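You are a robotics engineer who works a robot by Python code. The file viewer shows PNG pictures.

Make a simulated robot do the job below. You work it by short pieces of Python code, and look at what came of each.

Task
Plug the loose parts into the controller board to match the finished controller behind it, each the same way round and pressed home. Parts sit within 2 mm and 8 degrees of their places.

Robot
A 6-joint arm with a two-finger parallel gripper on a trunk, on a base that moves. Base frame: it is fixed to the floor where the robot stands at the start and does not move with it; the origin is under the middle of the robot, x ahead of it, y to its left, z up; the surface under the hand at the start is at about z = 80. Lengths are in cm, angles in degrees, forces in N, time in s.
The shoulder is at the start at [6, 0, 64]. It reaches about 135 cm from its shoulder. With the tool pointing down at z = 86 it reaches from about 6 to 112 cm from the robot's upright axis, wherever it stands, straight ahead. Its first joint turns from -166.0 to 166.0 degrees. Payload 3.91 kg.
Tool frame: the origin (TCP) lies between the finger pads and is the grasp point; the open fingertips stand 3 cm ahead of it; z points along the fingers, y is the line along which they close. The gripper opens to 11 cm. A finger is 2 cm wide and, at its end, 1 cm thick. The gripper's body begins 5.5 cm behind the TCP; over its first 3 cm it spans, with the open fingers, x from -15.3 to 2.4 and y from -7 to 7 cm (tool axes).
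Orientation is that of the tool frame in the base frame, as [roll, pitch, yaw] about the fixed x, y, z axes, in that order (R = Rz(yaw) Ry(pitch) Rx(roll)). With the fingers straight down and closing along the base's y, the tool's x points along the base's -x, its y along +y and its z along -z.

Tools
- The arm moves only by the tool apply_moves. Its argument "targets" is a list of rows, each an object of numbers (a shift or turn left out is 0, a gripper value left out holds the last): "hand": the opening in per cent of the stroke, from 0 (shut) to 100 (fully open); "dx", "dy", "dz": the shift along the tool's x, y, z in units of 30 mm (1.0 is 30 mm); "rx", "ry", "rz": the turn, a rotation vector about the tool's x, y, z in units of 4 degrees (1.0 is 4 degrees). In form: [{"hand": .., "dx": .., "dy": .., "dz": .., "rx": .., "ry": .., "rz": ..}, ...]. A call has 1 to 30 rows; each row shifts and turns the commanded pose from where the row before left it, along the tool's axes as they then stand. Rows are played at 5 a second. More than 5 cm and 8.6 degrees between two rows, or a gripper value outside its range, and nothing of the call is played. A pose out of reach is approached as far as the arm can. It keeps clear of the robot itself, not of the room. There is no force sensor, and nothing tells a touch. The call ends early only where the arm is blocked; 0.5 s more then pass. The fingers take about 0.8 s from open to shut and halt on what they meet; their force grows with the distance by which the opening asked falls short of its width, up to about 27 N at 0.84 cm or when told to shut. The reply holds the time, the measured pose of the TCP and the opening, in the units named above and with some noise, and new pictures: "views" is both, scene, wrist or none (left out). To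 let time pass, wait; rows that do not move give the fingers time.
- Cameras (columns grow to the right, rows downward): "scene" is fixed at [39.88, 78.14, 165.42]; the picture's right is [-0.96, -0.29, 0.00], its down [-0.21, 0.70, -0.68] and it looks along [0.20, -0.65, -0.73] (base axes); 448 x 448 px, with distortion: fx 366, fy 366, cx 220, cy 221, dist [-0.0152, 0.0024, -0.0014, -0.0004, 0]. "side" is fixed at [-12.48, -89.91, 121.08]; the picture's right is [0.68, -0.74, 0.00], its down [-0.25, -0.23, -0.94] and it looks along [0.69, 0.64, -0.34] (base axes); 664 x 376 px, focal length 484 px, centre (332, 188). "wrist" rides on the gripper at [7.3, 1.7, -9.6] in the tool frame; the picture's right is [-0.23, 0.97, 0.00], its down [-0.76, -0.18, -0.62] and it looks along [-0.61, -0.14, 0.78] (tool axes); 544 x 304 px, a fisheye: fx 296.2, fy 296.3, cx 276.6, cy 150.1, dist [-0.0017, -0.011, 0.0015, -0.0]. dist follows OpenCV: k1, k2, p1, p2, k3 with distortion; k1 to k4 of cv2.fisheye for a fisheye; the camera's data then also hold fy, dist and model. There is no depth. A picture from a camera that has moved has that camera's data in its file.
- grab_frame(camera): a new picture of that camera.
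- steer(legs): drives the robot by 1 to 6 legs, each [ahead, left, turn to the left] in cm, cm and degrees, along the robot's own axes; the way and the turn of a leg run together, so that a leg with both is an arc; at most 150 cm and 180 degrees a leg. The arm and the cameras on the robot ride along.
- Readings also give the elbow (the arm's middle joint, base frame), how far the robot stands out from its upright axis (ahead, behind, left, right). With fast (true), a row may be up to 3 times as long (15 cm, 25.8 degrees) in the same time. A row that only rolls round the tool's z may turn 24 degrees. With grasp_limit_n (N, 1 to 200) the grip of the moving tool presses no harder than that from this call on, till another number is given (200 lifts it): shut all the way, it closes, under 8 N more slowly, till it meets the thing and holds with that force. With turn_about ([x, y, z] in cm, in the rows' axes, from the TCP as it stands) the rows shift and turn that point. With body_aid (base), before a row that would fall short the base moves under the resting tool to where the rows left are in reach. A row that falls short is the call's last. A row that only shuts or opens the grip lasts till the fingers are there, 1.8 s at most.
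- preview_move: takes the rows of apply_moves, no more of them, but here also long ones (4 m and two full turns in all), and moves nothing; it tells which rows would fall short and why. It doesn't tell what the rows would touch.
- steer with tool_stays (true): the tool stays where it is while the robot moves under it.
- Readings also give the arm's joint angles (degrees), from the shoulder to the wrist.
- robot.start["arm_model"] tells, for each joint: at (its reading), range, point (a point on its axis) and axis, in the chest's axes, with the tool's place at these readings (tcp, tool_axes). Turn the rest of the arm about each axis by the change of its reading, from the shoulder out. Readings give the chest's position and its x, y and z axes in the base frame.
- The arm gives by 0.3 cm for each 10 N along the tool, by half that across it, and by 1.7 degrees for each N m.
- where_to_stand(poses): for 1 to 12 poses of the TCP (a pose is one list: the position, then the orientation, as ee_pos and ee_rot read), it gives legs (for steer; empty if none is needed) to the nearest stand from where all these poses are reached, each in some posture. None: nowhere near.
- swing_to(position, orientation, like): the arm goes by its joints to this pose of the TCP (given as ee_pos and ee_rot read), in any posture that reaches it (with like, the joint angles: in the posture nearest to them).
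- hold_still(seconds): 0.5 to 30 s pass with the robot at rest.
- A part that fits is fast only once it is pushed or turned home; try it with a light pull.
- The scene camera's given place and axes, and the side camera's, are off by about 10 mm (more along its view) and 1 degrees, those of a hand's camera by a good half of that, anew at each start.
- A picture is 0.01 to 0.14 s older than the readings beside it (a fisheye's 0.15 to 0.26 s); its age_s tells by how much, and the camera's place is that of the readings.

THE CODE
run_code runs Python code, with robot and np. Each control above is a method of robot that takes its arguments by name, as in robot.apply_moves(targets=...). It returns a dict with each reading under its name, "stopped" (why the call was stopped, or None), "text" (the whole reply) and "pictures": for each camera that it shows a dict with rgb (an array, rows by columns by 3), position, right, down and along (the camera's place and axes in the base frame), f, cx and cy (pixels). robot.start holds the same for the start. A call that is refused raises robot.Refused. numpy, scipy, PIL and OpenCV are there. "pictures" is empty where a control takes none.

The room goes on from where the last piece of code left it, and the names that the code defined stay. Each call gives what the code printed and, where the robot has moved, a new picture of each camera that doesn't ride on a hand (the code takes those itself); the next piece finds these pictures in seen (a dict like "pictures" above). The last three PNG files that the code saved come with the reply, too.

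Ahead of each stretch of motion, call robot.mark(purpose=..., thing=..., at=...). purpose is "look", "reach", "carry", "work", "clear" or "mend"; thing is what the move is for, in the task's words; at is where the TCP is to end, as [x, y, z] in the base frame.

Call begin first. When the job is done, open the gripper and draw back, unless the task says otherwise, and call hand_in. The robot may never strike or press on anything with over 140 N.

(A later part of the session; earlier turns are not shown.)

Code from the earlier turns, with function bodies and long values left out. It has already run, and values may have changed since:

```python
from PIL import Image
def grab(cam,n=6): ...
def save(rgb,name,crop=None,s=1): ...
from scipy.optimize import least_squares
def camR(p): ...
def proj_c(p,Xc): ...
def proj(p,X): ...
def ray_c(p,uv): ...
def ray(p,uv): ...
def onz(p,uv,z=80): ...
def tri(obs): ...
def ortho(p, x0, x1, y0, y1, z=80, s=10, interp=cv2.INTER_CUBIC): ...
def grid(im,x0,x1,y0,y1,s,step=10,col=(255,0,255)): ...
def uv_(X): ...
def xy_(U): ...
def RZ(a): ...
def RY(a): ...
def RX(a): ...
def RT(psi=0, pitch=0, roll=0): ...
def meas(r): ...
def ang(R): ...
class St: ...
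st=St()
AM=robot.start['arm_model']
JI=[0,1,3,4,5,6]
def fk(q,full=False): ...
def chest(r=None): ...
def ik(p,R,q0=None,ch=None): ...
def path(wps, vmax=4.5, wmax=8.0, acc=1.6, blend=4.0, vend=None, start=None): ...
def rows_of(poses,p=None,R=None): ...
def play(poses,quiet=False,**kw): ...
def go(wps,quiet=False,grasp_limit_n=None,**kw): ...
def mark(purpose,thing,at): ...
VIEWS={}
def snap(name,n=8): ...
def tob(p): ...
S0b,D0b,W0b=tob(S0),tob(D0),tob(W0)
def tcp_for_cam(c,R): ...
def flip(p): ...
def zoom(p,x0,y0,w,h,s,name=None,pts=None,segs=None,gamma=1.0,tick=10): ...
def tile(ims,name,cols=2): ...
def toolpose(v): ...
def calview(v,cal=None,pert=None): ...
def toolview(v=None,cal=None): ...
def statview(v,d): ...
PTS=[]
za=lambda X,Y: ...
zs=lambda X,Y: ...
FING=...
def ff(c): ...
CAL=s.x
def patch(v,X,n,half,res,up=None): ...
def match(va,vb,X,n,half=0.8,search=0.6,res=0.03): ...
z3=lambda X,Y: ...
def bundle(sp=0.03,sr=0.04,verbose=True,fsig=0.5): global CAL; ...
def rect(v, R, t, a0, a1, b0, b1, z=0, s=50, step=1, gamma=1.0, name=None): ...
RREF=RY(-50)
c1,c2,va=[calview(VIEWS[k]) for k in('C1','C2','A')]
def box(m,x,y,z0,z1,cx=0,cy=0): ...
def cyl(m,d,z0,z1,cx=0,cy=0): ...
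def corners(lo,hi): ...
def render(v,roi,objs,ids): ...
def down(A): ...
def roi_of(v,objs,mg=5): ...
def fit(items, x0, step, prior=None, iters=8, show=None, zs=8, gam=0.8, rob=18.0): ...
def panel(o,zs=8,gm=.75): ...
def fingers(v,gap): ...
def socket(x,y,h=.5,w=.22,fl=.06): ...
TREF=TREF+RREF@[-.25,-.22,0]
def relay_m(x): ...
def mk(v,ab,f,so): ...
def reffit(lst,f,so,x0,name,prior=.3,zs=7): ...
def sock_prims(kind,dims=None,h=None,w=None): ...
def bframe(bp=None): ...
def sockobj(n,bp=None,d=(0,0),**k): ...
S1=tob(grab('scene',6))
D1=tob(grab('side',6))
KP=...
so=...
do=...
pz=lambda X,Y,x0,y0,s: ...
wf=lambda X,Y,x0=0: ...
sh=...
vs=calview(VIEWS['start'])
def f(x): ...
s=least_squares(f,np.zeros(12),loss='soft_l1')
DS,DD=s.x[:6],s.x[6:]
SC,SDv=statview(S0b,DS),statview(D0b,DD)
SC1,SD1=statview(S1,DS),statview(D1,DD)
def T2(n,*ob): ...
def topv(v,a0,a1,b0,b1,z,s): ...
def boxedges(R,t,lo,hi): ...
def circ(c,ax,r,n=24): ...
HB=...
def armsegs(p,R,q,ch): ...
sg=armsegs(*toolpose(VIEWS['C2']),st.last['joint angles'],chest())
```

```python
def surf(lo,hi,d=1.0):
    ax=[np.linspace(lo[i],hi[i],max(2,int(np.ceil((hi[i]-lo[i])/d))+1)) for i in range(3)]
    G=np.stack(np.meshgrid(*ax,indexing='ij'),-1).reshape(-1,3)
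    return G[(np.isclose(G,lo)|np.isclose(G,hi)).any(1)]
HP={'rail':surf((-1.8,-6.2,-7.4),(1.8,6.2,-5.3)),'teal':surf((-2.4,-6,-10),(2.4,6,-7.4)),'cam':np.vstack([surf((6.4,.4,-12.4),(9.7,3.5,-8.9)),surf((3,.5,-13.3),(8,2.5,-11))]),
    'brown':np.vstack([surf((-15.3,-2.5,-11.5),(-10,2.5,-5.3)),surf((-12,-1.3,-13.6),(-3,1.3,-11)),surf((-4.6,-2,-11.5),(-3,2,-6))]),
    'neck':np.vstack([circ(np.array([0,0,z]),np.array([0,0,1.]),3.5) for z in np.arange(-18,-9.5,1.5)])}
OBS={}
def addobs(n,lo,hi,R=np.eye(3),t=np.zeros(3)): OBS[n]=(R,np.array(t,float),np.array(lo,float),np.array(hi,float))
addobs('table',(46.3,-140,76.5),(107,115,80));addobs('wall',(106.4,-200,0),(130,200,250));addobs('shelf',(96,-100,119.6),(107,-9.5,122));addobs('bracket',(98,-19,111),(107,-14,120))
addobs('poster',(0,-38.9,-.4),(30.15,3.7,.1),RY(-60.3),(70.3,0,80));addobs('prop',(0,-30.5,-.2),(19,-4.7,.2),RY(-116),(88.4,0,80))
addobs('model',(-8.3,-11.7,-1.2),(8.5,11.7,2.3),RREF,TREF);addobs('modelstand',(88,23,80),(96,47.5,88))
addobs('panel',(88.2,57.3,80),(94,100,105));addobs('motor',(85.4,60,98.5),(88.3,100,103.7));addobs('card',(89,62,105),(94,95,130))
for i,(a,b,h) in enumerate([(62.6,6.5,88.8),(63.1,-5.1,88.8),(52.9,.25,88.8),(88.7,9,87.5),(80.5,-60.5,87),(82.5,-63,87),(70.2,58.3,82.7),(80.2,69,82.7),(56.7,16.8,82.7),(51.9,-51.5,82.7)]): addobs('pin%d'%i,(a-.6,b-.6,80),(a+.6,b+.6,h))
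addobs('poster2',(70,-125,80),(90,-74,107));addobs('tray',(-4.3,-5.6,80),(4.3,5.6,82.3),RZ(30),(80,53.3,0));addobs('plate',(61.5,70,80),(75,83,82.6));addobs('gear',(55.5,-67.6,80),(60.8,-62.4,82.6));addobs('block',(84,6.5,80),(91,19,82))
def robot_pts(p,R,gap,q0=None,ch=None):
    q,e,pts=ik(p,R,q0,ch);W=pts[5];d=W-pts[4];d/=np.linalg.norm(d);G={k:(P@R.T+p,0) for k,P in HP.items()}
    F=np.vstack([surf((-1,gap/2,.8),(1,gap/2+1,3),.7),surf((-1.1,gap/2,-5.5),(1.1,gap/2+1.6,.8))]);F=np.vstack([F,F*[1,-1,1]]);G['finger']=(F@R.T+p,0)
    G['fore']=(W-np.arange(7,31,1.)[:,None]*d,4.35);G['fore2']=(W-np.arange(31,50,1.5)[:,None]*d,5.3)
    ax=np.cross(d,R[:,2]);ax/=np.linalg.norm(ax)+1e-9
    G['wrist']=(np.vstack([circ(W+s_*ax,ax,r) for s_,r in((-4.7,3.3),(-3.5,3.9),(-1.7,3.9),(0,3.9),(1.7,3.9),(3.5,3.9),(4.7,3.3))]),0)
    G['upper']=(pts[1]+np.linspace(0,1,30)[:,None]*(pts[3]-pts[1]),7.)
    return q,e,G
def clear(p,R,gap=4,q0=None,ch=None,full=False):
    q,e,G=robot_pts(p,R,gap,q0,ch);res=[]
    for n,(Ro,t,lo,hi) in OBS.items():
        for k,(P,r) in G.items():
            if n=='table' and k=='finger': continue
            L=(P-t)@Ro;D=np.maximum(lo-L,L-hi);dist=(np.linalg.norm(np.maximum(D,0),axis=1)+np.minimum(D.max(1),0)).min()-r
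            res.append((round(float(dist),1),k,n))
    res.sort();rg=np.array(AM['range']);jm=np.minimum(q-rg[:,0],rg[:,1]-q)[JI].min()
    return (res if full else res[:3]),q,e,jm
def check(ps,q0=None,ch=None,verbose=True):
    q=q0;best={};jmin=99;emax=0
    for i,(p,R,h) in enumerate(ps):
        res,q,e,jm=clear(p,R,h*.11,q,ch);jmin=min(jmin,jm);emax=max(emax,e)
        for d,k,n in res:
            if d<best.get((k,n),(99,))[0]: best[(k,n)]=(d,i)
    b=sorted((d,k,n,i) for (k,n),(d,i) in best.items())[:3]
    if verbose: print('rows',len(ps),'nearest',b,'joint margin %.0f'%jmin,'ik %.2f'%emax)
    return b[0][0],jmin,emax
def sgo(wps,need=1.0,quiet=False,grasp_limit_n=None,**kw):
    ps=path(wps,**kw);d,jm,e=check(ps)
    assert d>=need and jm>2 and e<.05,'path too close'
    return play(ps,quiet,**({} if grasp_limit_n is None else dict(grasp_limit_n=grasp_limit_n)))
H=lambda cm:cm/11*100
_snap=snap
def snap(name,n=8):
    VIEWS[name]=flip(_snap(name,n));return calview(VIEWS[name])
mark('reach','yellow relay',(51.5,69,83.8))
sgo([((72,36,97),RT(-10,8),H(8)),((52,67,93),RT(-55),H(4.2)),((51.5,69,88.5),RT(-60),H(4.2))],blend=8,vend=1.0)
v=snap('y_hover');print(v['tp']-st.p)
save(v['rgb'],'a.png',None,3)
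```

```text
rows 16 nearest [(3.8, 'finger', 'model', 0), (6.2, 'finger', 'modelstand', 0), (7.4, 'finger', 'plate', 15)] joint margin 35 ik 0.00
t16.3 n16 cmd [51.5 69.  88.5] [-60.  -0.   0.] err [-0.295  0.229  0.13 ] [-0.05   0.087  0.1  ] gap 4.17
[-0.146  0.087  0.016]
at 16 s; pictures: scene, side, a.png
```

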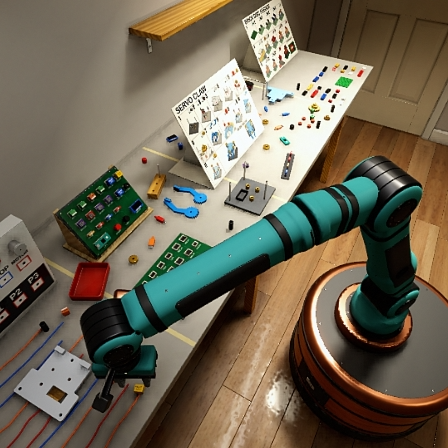

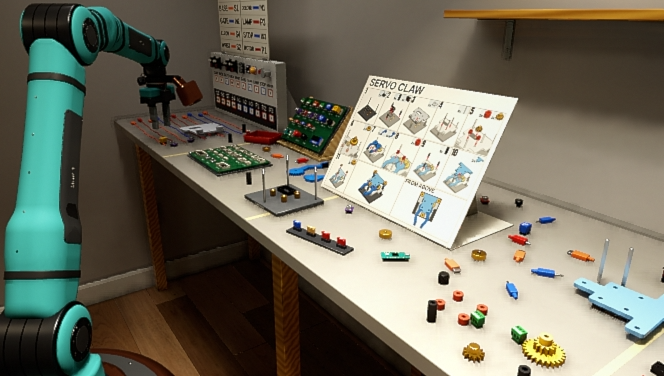

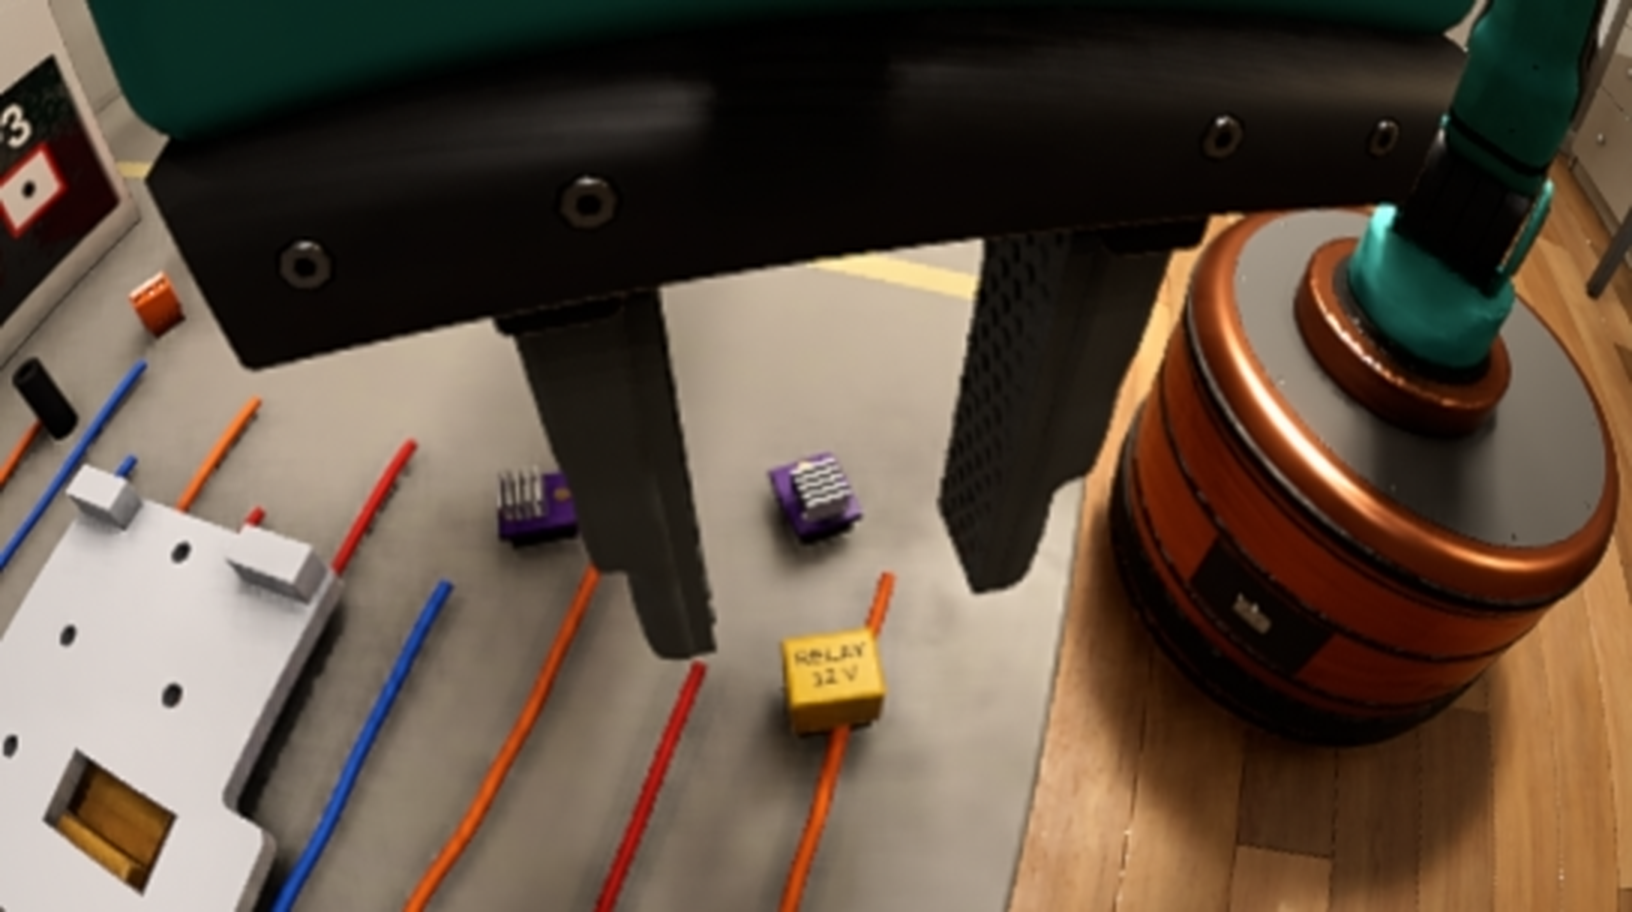

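```python
PM={
'rel':[box('body',1.53,1.9,.62,2.22),box('plug',1.2,1.6,0,.62)],
'term':[box('body',1.28,1.63,.55,1.87),box('strip',.29,1.48,1.87,1.88,-.39,0),box('plug',1.0,1.4,0,.55)]+[cyl('screw',.36,1.87,1.88,.13,y) for y in(-.52,0,.52)],
'drv':[box('pcb',1.62,2.05,.68,.87),box('sink',1.15,1.15,.87,1.56,0,.317),cyl('pot',.4,.87,1.0,0,-.68),box('plug',1.35,1.75,0,.68)],
'fuse':[box('body',.54,1.92,.58,1.82),box('blade',.15,1.45,0,.58)],
'cpu':[box('pcb',2.1,5.0,.72,.9),box('chip',1.1,1.1,.9,1.05,0,0),box('usb',.9,.85,.9,1.25,0,2.15),box('btn',.6,.5,.9,1.2,0,-1.42),box('plug',1.75,4.6,0,.72)],
'disp':[box('pcb',2.45,4.5,.62,.8),box('scr',1.55,3.58,.8,1.3,.25,0),box('plug',1.75,3.75,0,.62)],
'knob':[cyl('body',1.69,0,1.75)],
'buz':[cyl('body',1.72,.6,1.43),cyl('dot',.3,1.43,1.44),box('plug',.85,1.15,0,.6)]}
ZT=80.0
def gapof(name): return VIEWS[name]['gap']
def partfit(kind,names,x0,freez=False,show=None,extra=(),zs=8,iters=10,mg=5,model=None):
    # x = u, v, yaw, z of the part's foot
    its=[];pr=model or PM[kind]
    for nm in names:
        v=calview(VIEWS[nm]);hd=fingers(v,gapof(nm))
        fn=lambda x,v=v,hd=hd:(v,[(RZ(x[2]),np.array([x[0],x[1],x[3] if freez else x0[3]]),pr,'p'),hd]+list(extra))
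        its.append((fn,roi_of(v,fn(x0)[1][:1],mg)))
    n=4 if freez else 3
    x=fit(its,x0[:n],[.03,.03,1.2,.03][:n],prior=[1,1,20,.3][:n],iters=iters,show=show,zs=zs)
    x=np.r_[x,x0[n:]];print(kind,x,'sd',fit.sd,'rms %.1f'%fit.rms);return x
X=onz(v,z3(830,663),ZT+2.22)[0];print(X)
xy=partfit('rel',['y_hover'],[X[0],X[1],-62,ZT]);P_=panel(fit.out[0])
xy2=partfit('rel',['y_hover'],xy,freez=True);P_+=panel(fit.out[0])
X=onz(v,z3(815,497),ZT+.87)[0];print(X)
xd1=partfit('drv',['y_hover'],[X[0],X[1],37,ZT]);P_+=panel(fit.out[0])
x=partfit('drv',['y_hover','A'],xd1,freez=True);P_+=panel(fit.out[0])+panel(fit.out[1])
xd2=partfit('drv',['y_hover','A'],[59.5,66.4,-60,ZT],freez=True);P_+=panel(fit.out[0])+panel(fit.out[1])
tile(P_,'a.png',cols=4)
```

```text
[51.298 69.12  82.22 ]
rel [ 51.248  69.132 -65.34   80.   ] sd [0.006 0.005 0.366] rms 13.4
rel [ 51.302  68.903 -65.593  79.464] sd [0.008 0.018 0.355 0.043] rms 13.3
[52.982 64.346 80.87 ]
drv [53.109 64.374 39.201 80.   ] sd [0.008 0.011 0.597] rms 14.5
drv [53.291 64.077 41.504 79.535] sd [0.009 0.01  0.522 0.013] rms 12.3
drv [ 59.79   66.236 -58.421  79.56 ] sd [0.016 0.012 1.161 0.019] rms 10.4
at 16 s; pictures: a.png
```

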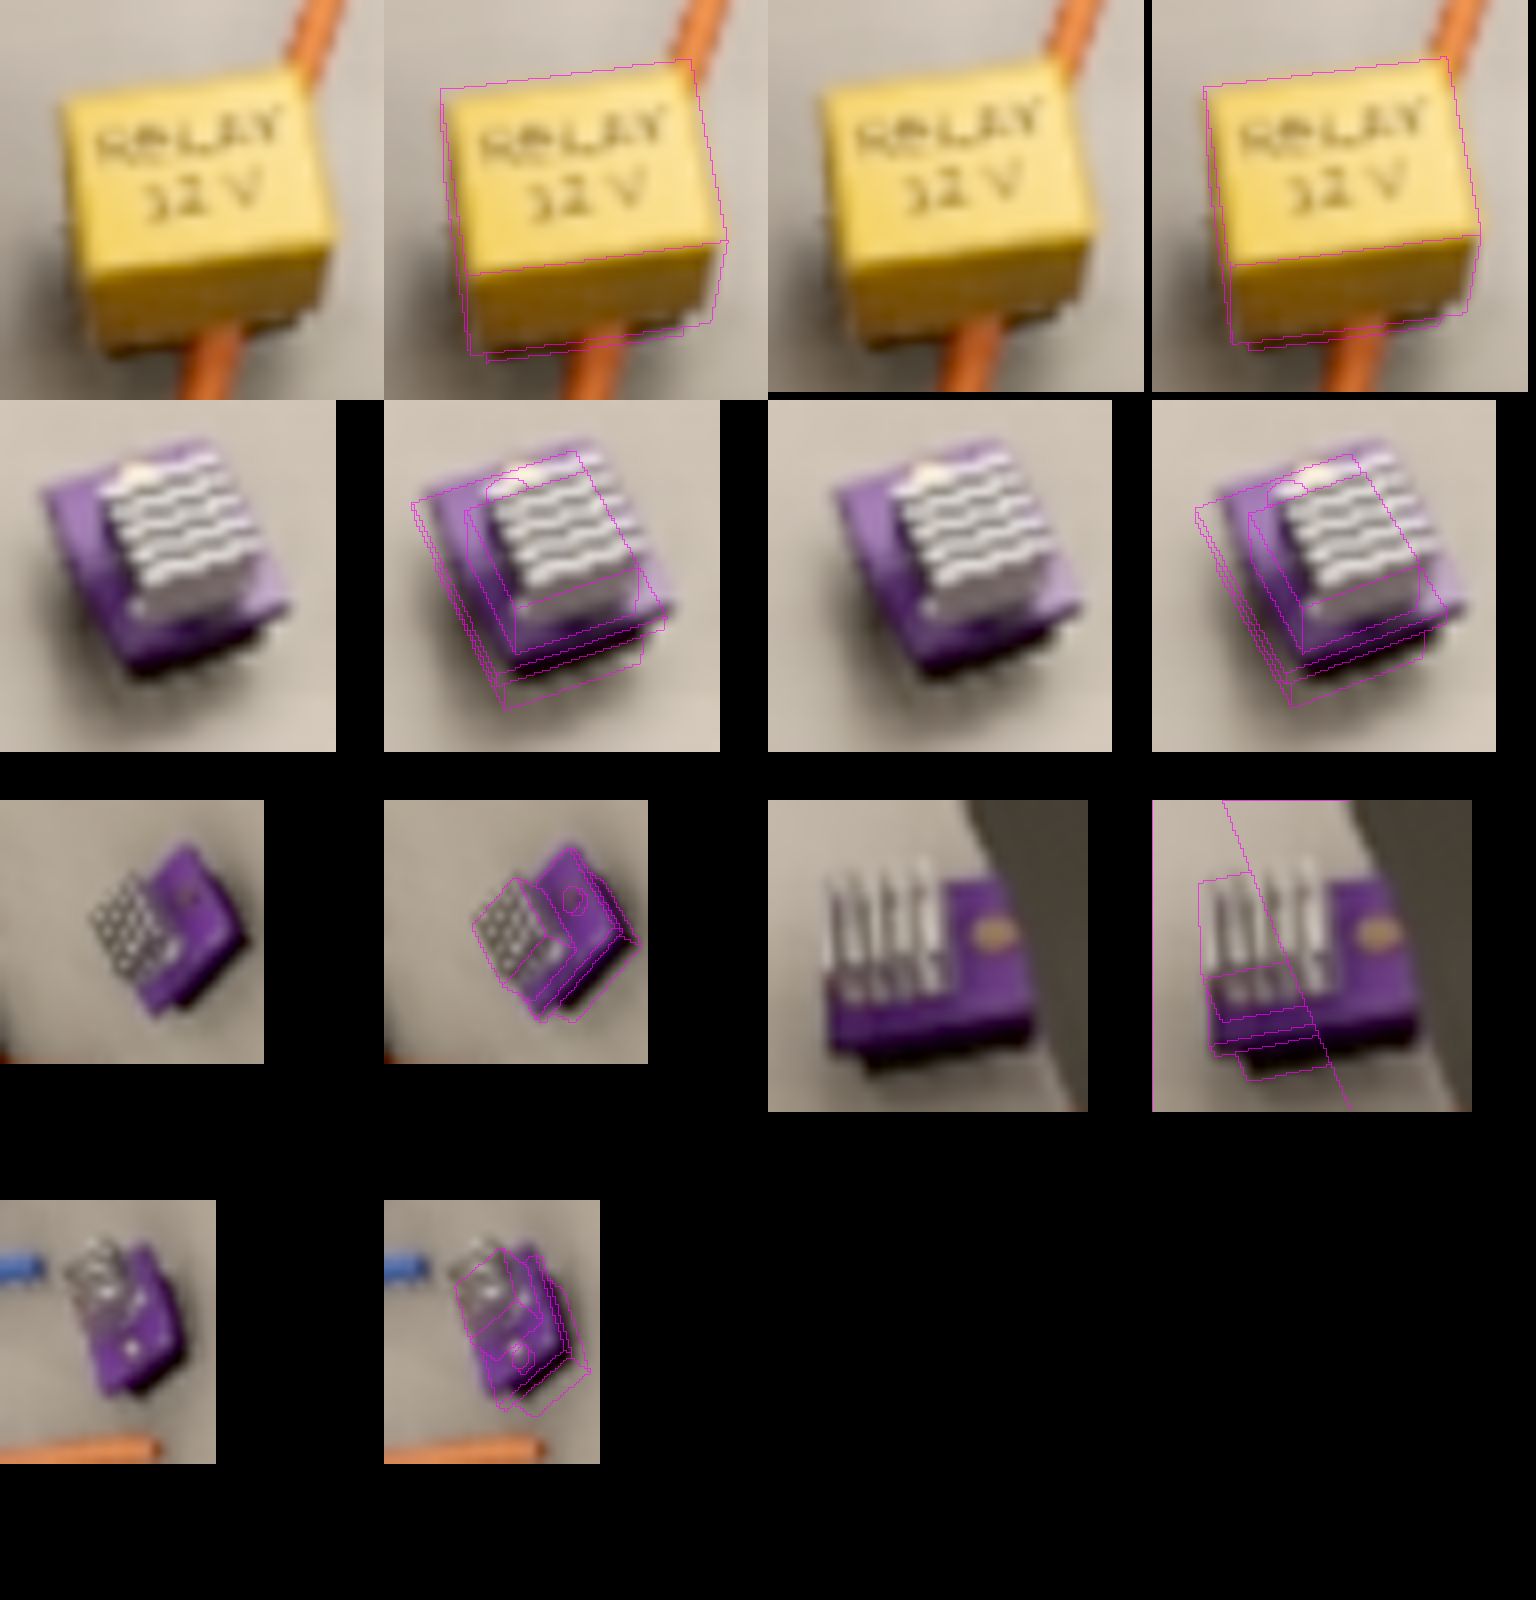

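```python
tile([zoom(VIEWS['A'],0,10,70,120,8,gamma=.7),zoom(VIEWS['A'],0,140,70,120,8,gamma=.7),zoom(VIEWS['C1'],0,200,70,104,8,gamma=.7)],'a.png',cols=3)
zoom(VIEWS['y_hover'],0,45,200,165,8,'b.png',gamma=.7)
v=calview(VIEWS['y_hover']);tp=np.array([[x,y,3] for y in(2.085,-2.085) for x in(1,-1)]);uvp=proj(toolview(),tp);print(uvp)
zoom(v,190,140,160,100,9,'c.png',pts=uvp,gamma=.6);
```

```text
[[239.676 216.906]
 [232.488 182.351]
 [323.579 198.502]
 [310.937 166.624]]
at 16 s; pictures: a.png, b.png, c.png
```

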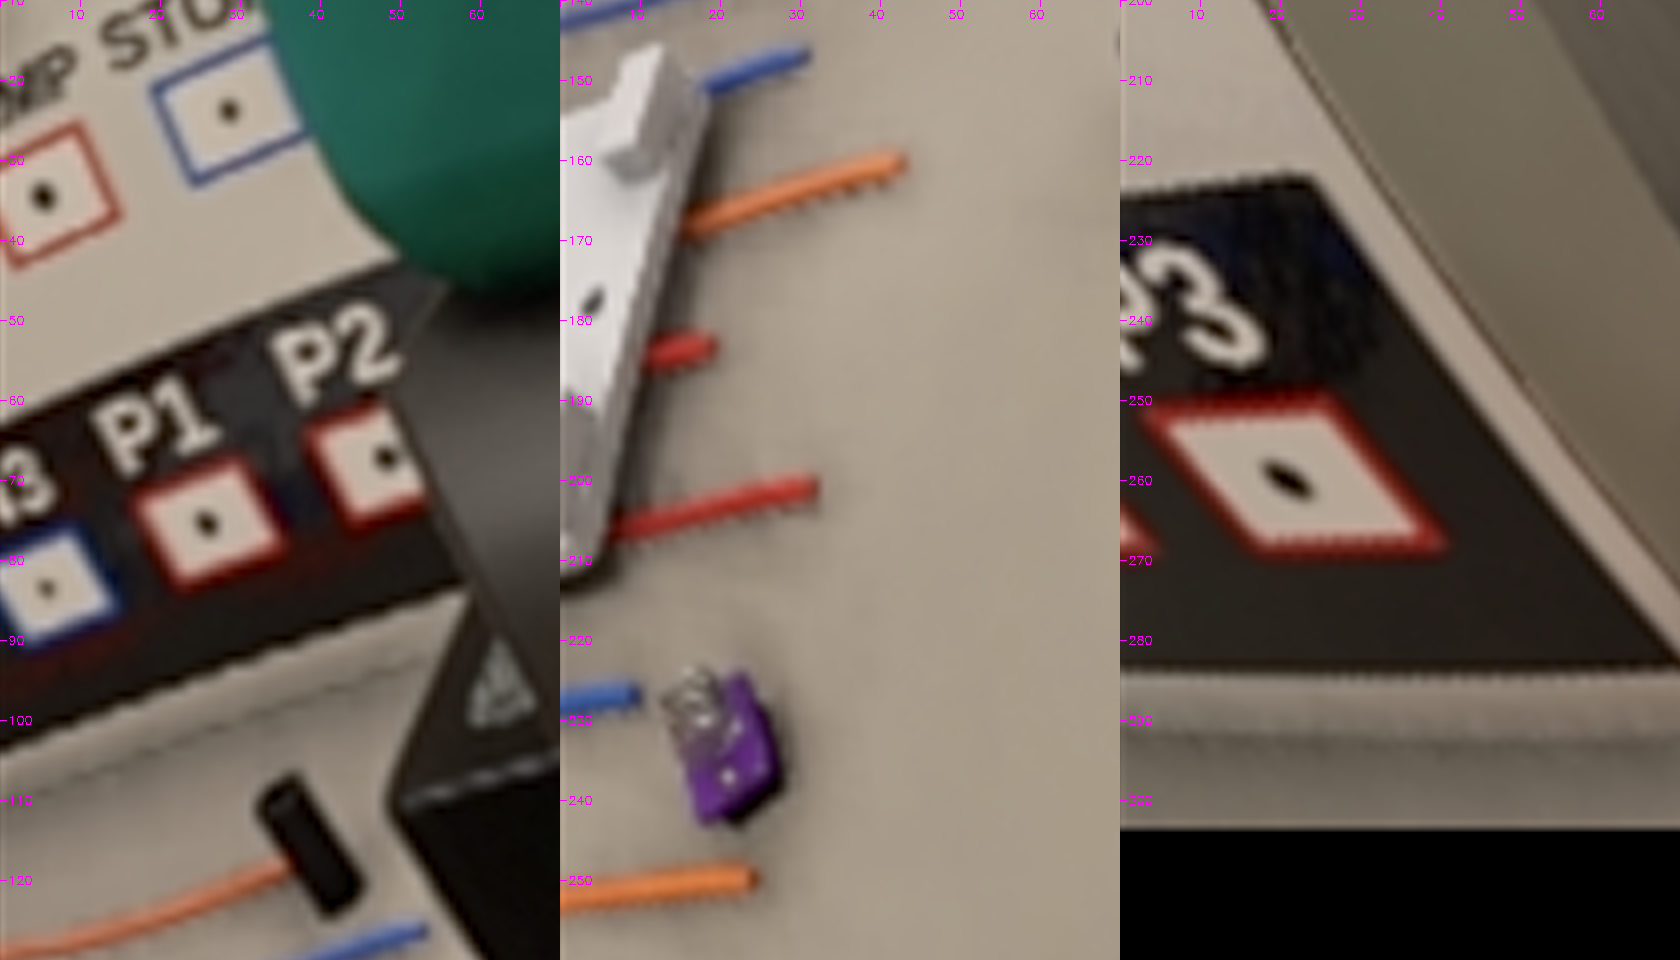

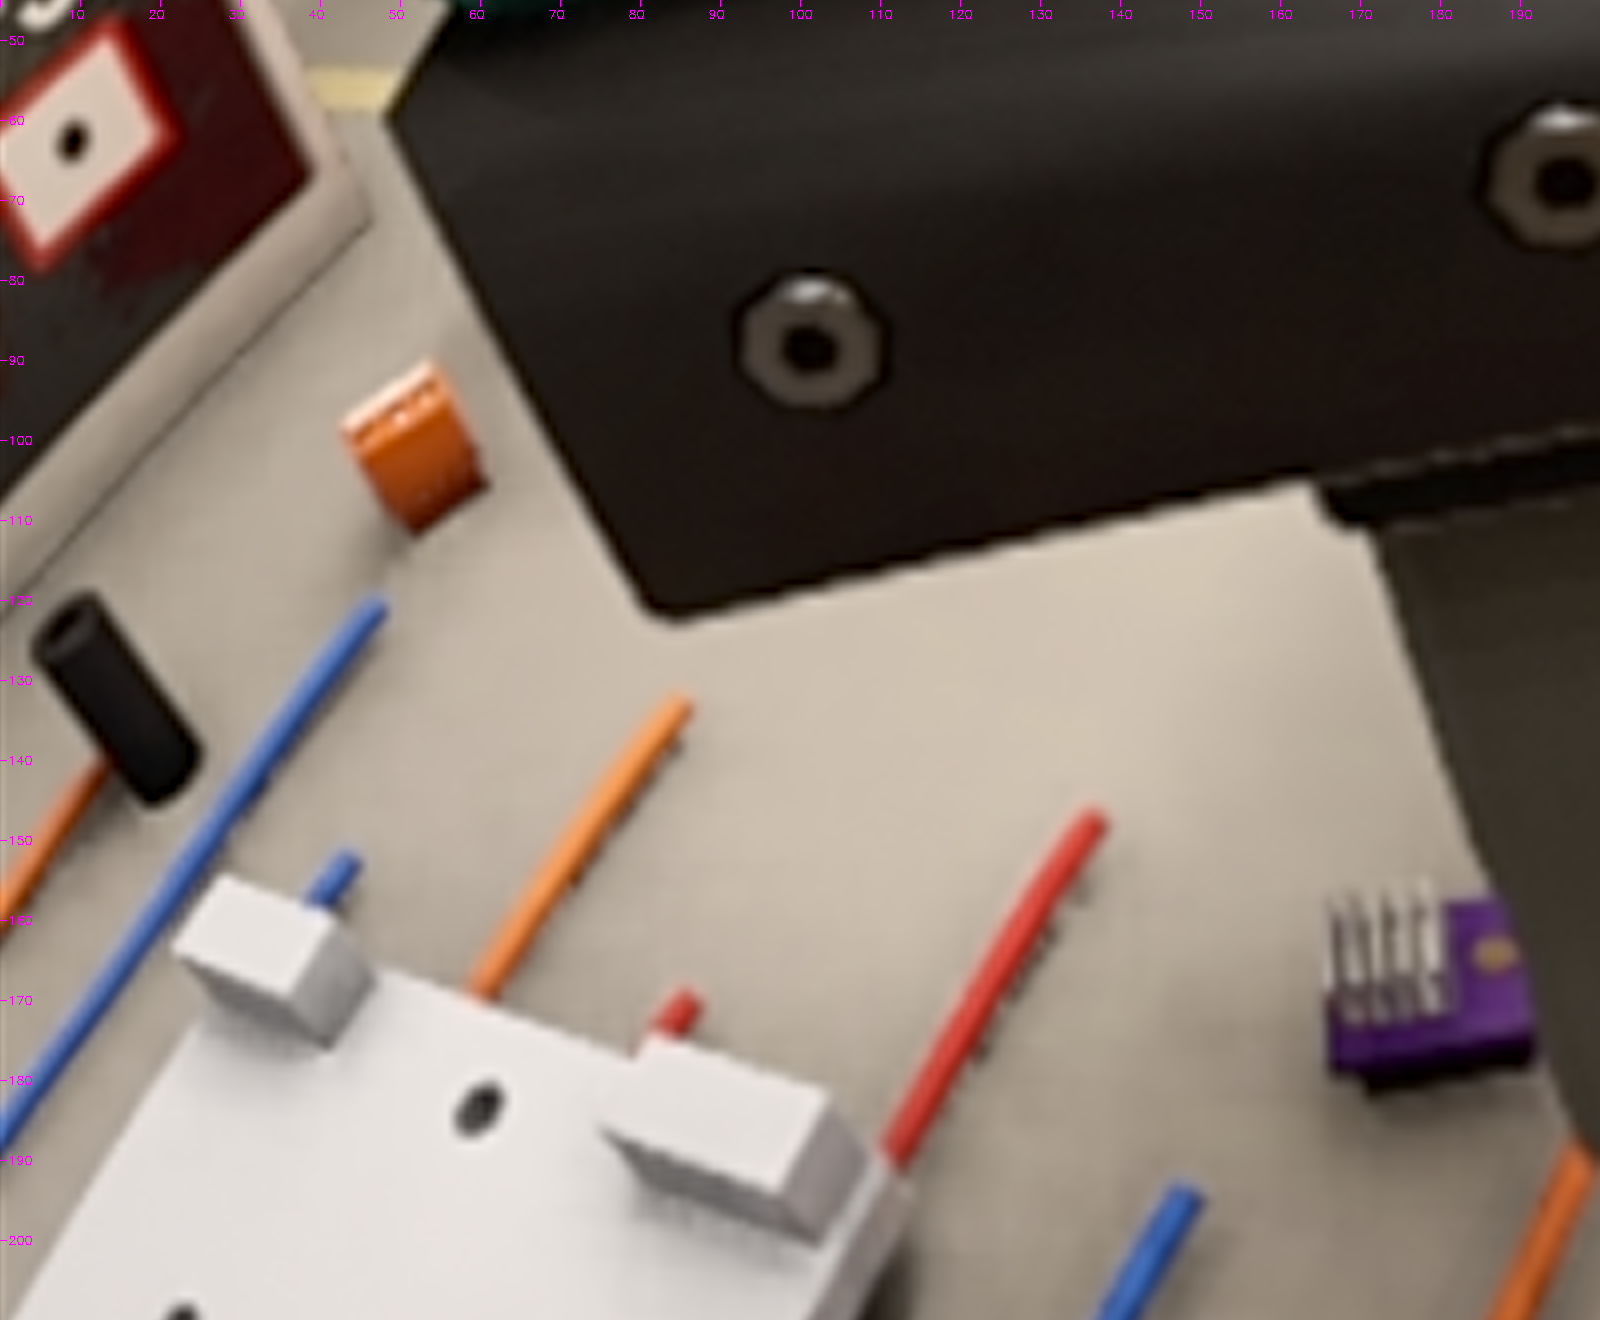

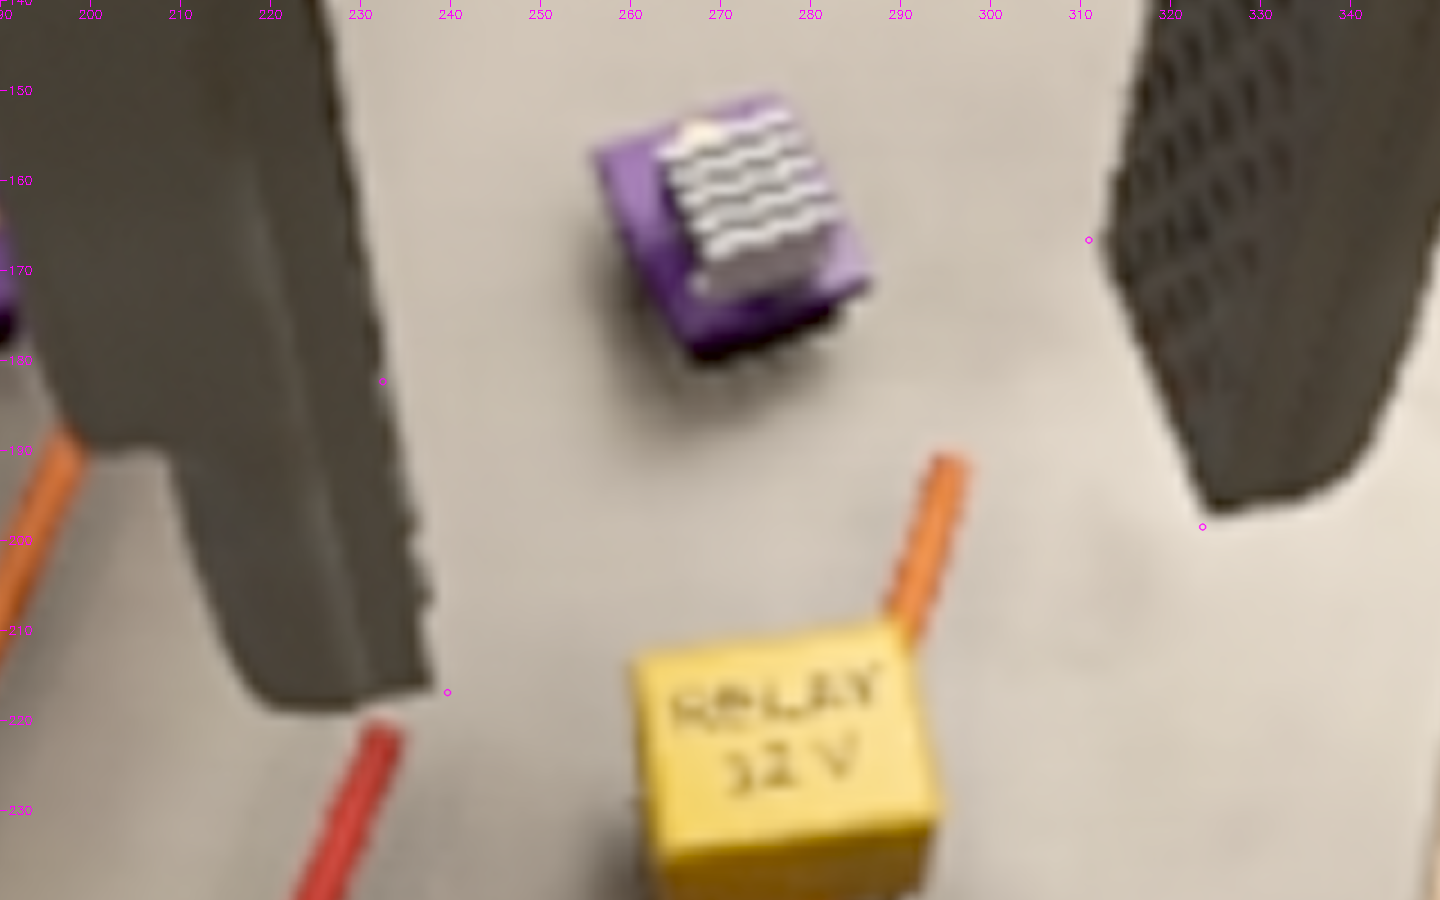

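```python
a1=lambda X,Y:(X/8,10+Y/8);a2=lambda X,Y:((X-560)/8,140+Y/8);yh=lambda X,Y:(X/8,45+Y/8)
PTS.append({'C1':(20.9,260.1),'y_hover':(9.0,62.6)})
for a,b in [(a1(427,931),(379,602)),(a2(810,55),(352,857)),(a2(906,161),(683,702)),(a2(716,346),(692,997)),(a2(817,488),(1098,815)),(a2(640,695),(1188,1189)),(a2(593,302),(480,1109)),(a2(727,776),(1493,954)),(a2(658,43),(224,874)),(a1(279,793),(63,625))]:
    PTS.append({'A':a,'y_hover':yh(*b)})
FING+=[((1,2.085,3),(238.3,216.2)),((1,-2.085,3),(324.3,197.6)),((-1,-2.085,3),(312.3,166.4))]
FPAR=np.zeros(3)
def bundle(sp=0.06,sr=0.06,verbose=True,fsig=0.35):
    global CAL,FPAR
    names=sorted({k for P in PTS for k in P if k in VIEWS})
    def views(x): return {k:calview(VIEWS[k],x[:6],x[9+6*i:15+6*i]) for i,k in enumerate(names)}
    def f(x):
        V=views(x);r=[]
        for P in PTS:
            ob=[(V[k],u) for k,u in P.items() if k in V]
            A=np.zeros((3,3));b=np.zeros(3)
            for v,u in ob:
                d=ray(v,u)[0];M=np.eye(3)-np.outer(d,d);A+=M;b+=M@v['position']
            X=np.linalg.solve(A,b)
            for v,u in ob: r.append((proj(v,X)[0]-u)/.35)
        F=np.array([a for a,b in FING],float);F[:,0]*=1+x[6];F[:,2]+=x[7];F[:,1]+=np.sign(F[:,1])*x[8]
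        r.append(((proj(toolview(cal=x[:6]),F)-[b for a,b in FING])/fsig).ravel())
        r+= [x[:3]/.5,x[3:6]/.6,x[6:9]/[.04,.06,.1],(x[9:].reshape(-1,6)/[sp,sp,sp,sr,sr,sr]).ravel()]
        return np.concatenate(r)
    s=least_squares(f,np.r_[CAL,FPAR,np.zeros(6*len(names))],loss='soft_l1',f_scale=1.5)
    CAL=s.x[:6];FPAR=s.x[6:9]
    for i,k in enumerate(names): VIEWS[k]['pert']=s.x[9+6*i:15+6*i]
    if verbose:
        print('cal',s.x[:9],'rms',np.sqrt(np.mean(s.fun**2)));print('sd',np.sqrt(np.diag(np.linalg.inv(s.jac.T@s.jac)))[:9])
        for i,k in enumerate(names): print(k,s.x[9+6*i:15+6*i])
        print('fing',s.fun[-(9+6*len(names)+2*len(FING)):-(9+6*len(names))]*fsig)
    return s
s=bundle()
for P in PTS[-11:]+PTS[:11]: print(tri([(calview(VIEWS[k]),u) for k,u in P.items()]))
```

```text
cal [ 0.173  0.565 -0.109  0.242 -0.135  0.308 -0.007 -0.001  0.092] rms 0.47220362115373793
sd [0.055 0.042 0.091 0.232 0.125 0.071 0.011 0.059 0.019]
A [-0.01  -0.011 -0.081 -0.008  0.022 -0.029]
C1 [-0.098 -0.009 -0.033 -0.011  0.016 -0.006]
C2 [ 0.079  0.003  0.018  0.008 -0.014 -0.003]
start [ 0.031  0.002  0.036  0.026 -0.021 -0.016]
y_hover [-0.013  0.015  0.045  0.006 -0.019  0.002]
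fing [-0.171 -0.173  0.18   0.526  0.131 -0.403 -0.445 -0.852  0.078  0.233  0.194  0.116 -0.17   0.207]
(array([88.35 , 62.059, 85.282]), [array([0. , 0.1]), array([-0., -0.])])
(array([78.078, 65.408, 80.263]), [array([-0.1, -0.2]), array([0.2, 0.2])])
(array([74.762, 69.034, 80.198]), [array([-0. , -0.1]), array([0.1, 0.1])])
(array([71.345, 65.413, 80.136]), [array([0. , 0.1]), array([-0.1, -0.1])])
(array([67.895, 69.061, 80.311]), [array([-0. , -0.1]), array([0.1, 0.1])])
(array([64.44 , 65.441, 80.334]), [array([-0., -0.]), array([0.1, 0. ])])
(array([61.099, 69.075, 80.188]), [array([-0. , -0.1]), array([0.1, 0.1])])
(array([68.404, 71.617, 81.54 ]), [array([0. , 0.1]), array([-0.2, -0.1])])
(array([59.168, 65.977, 80.677]), [array([-0. , -0.1]), array([0.1, 0.1])])
(array([73.351, 70.887, 82.649]), [array([0.1, 0.3]), array([-0.4, -0.3])])
(array([80.592, 68.788, 82.73 ]), [array([0., 0.]), array([-0.1, -0. ])])
(array([60.047, -1.828, 82.236]), [array([-0. , -0.1]), array([0. , 0.1])])
(array([56.494, -1.985, 82.309]), [array([0. , 0.2]), array([ 0. , -0.2])])
(array([56.231,  2.751, 82.337]), [array([-0.1, -0.2]), array([-0. ,  0.2])])
(array([62.441,  6.455, 81.096]), [array([0. , 0.1]), array([-0. , -0.1])])
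(array([62.974, -5.204, 81.09 ]), [array([0., 0.]), array([-0., -0.])])
(array([52.717,  0.222, 81.035]), [array([0.1, 0.4]), array([ 0. , -0.4])])
(array([51.153,  7.282, 80.788]), [array([-0.1, -0.4]), array([-0. ,  0.3])])
(array([63.633,  7.759, 80.903]), [array([-0., -0.]), array([0., 0.])])
(array([62.491,  6.509, 88.849]), [array([0. , 0.2]), array([-0. , -0.2])])
(array([63.01 , -5.065, 88.848]), [array([-0. , -0.1]), array([0. , 0.1])])
(array([70.905, 16.951, 80.658]), [array([0. , 0.1]), array([-0. , -0.1])])
at 16 s; pictures: none, as the robot has not moved
```

```python
def fingers(v,gap):
    g=gap/2+.07;pr=[]
    for s_,n in((1,'L'),(-1,'R')):
        pr+=[box('f'+n,1.98,.4,-5.5,3,0,s_*(g+.2)),box('maskf*',1.9,.6,-5.5,3.0,0,s_*(g+.7)),box('maskf*',2.0,1.1,-5.5,1.0,0,s_*(g+.95))]
    pr.append(box('maskb*',3.2,12,-8,-5.3))
    return (v['tR'],v['tp'],pr,'hand')
def shapefit(f,names,x0,prior,step=.03,zs=8,iters=10,mg=5,extra=()):
    its=[]
    for nm in names:
        v=calview(VIEWS[nm]);hd=fingers(v,gapof(nm))
        fn=lambda x,v=v,hd=hd:(v,[(RZ(x[2]),np.array([x[0],x[1],ZT]),f(x[3:]),'p'),hd]+list(extra))
        its.append((fn,roi_of(v,fn(np.array(x0))[1][:1],mg)))
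    stp=np.full(len(x0),step);stp[2]=1.2
    x=fit(its,x0,stp,prior=np.r_[1,1,20,np.broadcast_to(prior,len(x0)-3)],iters=iters);print(x,'sd',fit.sd,'rms %.1f'%fit.rms)
    return x,sum([panel(o,zs) for o in fit.out],[])
v=calview(VIEWS['y_hover'])
X=onz(v,z3(830,663),ZT+1.9)[0];print(X)
x,P_=shapefit(lambda s:[box('body',s[0],s[1],s[2],s[3]),box('plug',1.2,1.6,0,s[2])],['y_hover'],[X[0],X[1],-65.5,1.5,1.9,.35,1.9],[.05,.02,.2,.3]);xy=x
drvf=lambda s:[box('pcb',s[0],s[1],s[2],s[3]),box('sink',1.12,1.12,s[3],s[4],0,.317),cyl('pot',.4,s[3],s[3]+.12,0,-.68),box('plug',s[5],s[5]+.38,0,s[2])]
X=onz(v,z3(815,497),ZT+.6)[0];print(X)
xd1,p=shapefit(drvf,['y_hover','A'],[X[0],X[1],40,1.65,2.05,.3,.6,1.3,1.3],.15);P_+=p
xd2,p=shapefit(drvf,['y_hover','A'],[59.75,66.33,-59,1.65,2.05,.3,.6,1.3,1.3],.15);P_+=p
tile(P_,'a.png',cols=4)
```

```text
[51.309 69.002 81.9  ]
[ 51.228  69.153 -65.59    1.496   1.858   0.395   2.144] sd [0.008 0.018 0.365 0.013 0.011 0.08  0.038] rms 12.7
[53.034 64.135 80.6  ]
[53.157 63.989 36.513  1.661  2.074 -0.169  0.535  1.259  1.3  ] sd [0.007 0.008 0.488 0.016 0.021 0.018 0.019 0.02  0.15 ] rms 12.0
[ 59.675  66.324 -60.661   1.646   2.165   0.262   0.629   1.327   1.744] sd [0.014 0.014 0.672 0.044 0.032 0.087 0.024 0.028 0.029] rms 9.3
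at 16 s; pictures: a.png
```

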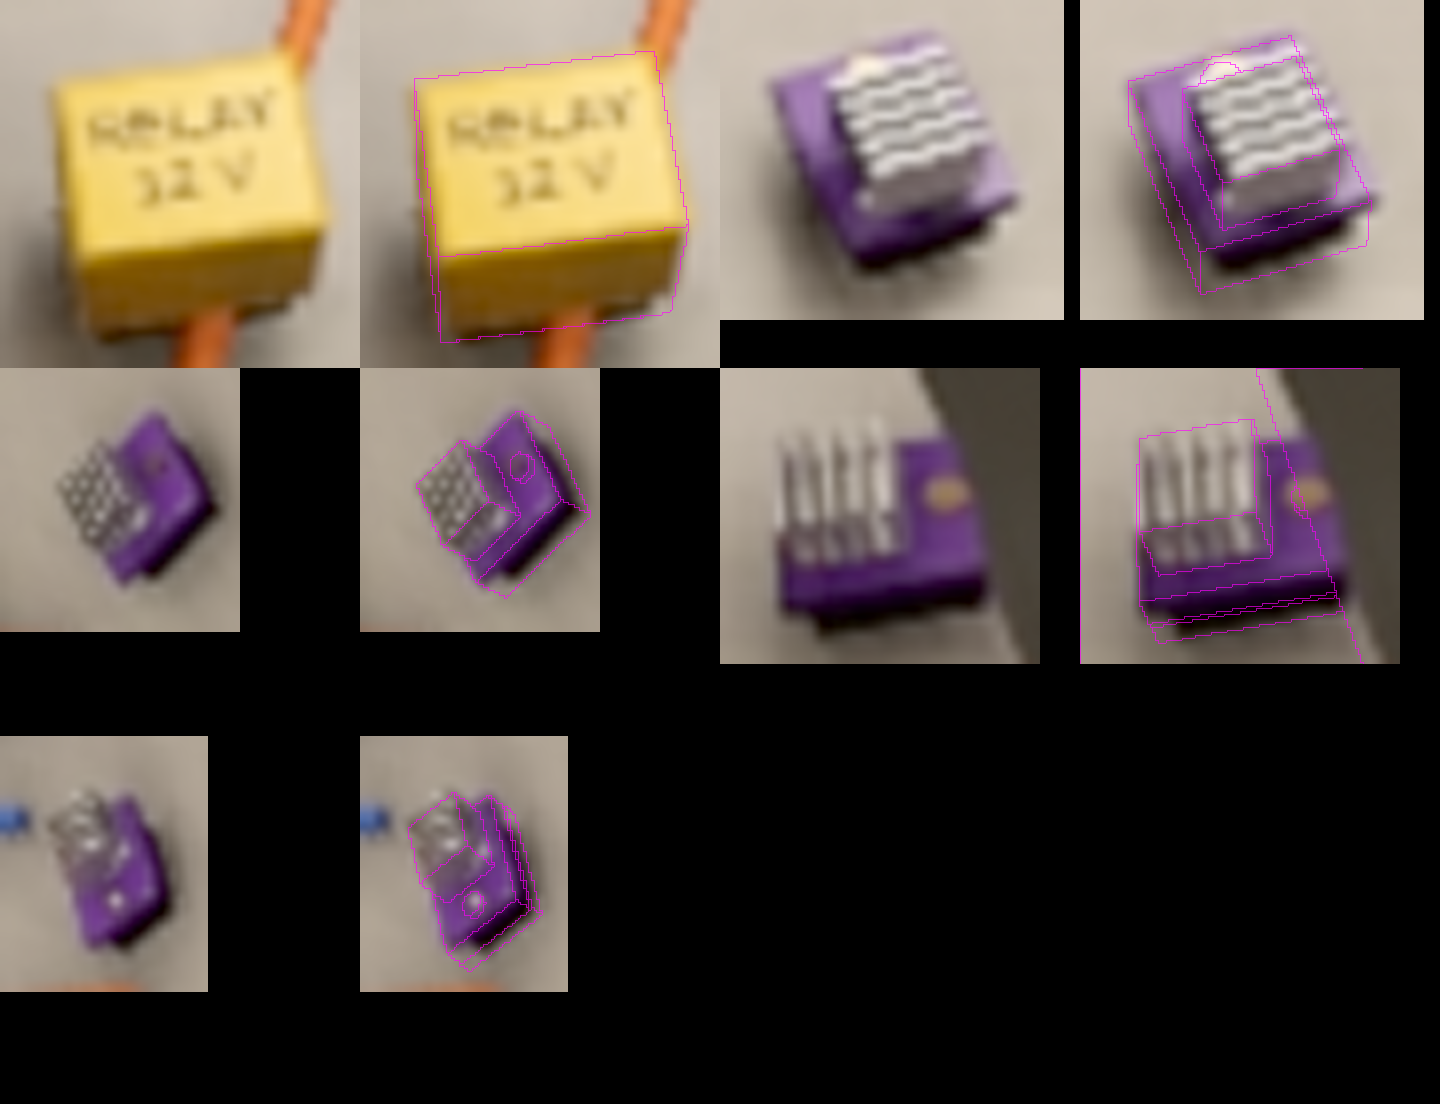

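```python
def aim(v,p,R):
    # command that brings the tool, now seen at (v.tp, v.tR), to (p, R)
    return st.p+(np.asarray(p)-v['tp']),R@v['tR'].T@st.R
def shut(**kw): return play([(st.p,st.R,0.)],**kw)
v=calview(VIEWS['y_hover'])
p,R=aim(v,(51.26,69.08,83.85),RT(-65.6))
go([(p+[0,0,2.2],R,H(3.4)),(p,R,H(3.2))],acc=1.2,vend=.6,blend=1)
shut()
v=snap('y_grip');print(v['tp'],ang(v['tR']),v['tp']-st.p)
zoom(v,190,120,170,140,8,'a.png',gamma=.7);
```

```text
t17.8 n5 cmd [51.419 68.979 83.789] [-65.747  -0.061  -0.265] err [-0.194  0.06   0.021] [-0.255  0.175 -0.054] gap 3.31
t18.3 n1 cmd [51.419 68.979 83.789] [-65.747  -0.061  -0.265] err [-0.188  0.031  0.051] [-0.182 -0.23  -0.054] gap 1.82
[51.225 68.976 83.778] [-65.851   0.064  -0.365] [-0.194 -0.003 -0.012]
at 18 s; pictures: scene, side, a.png
```

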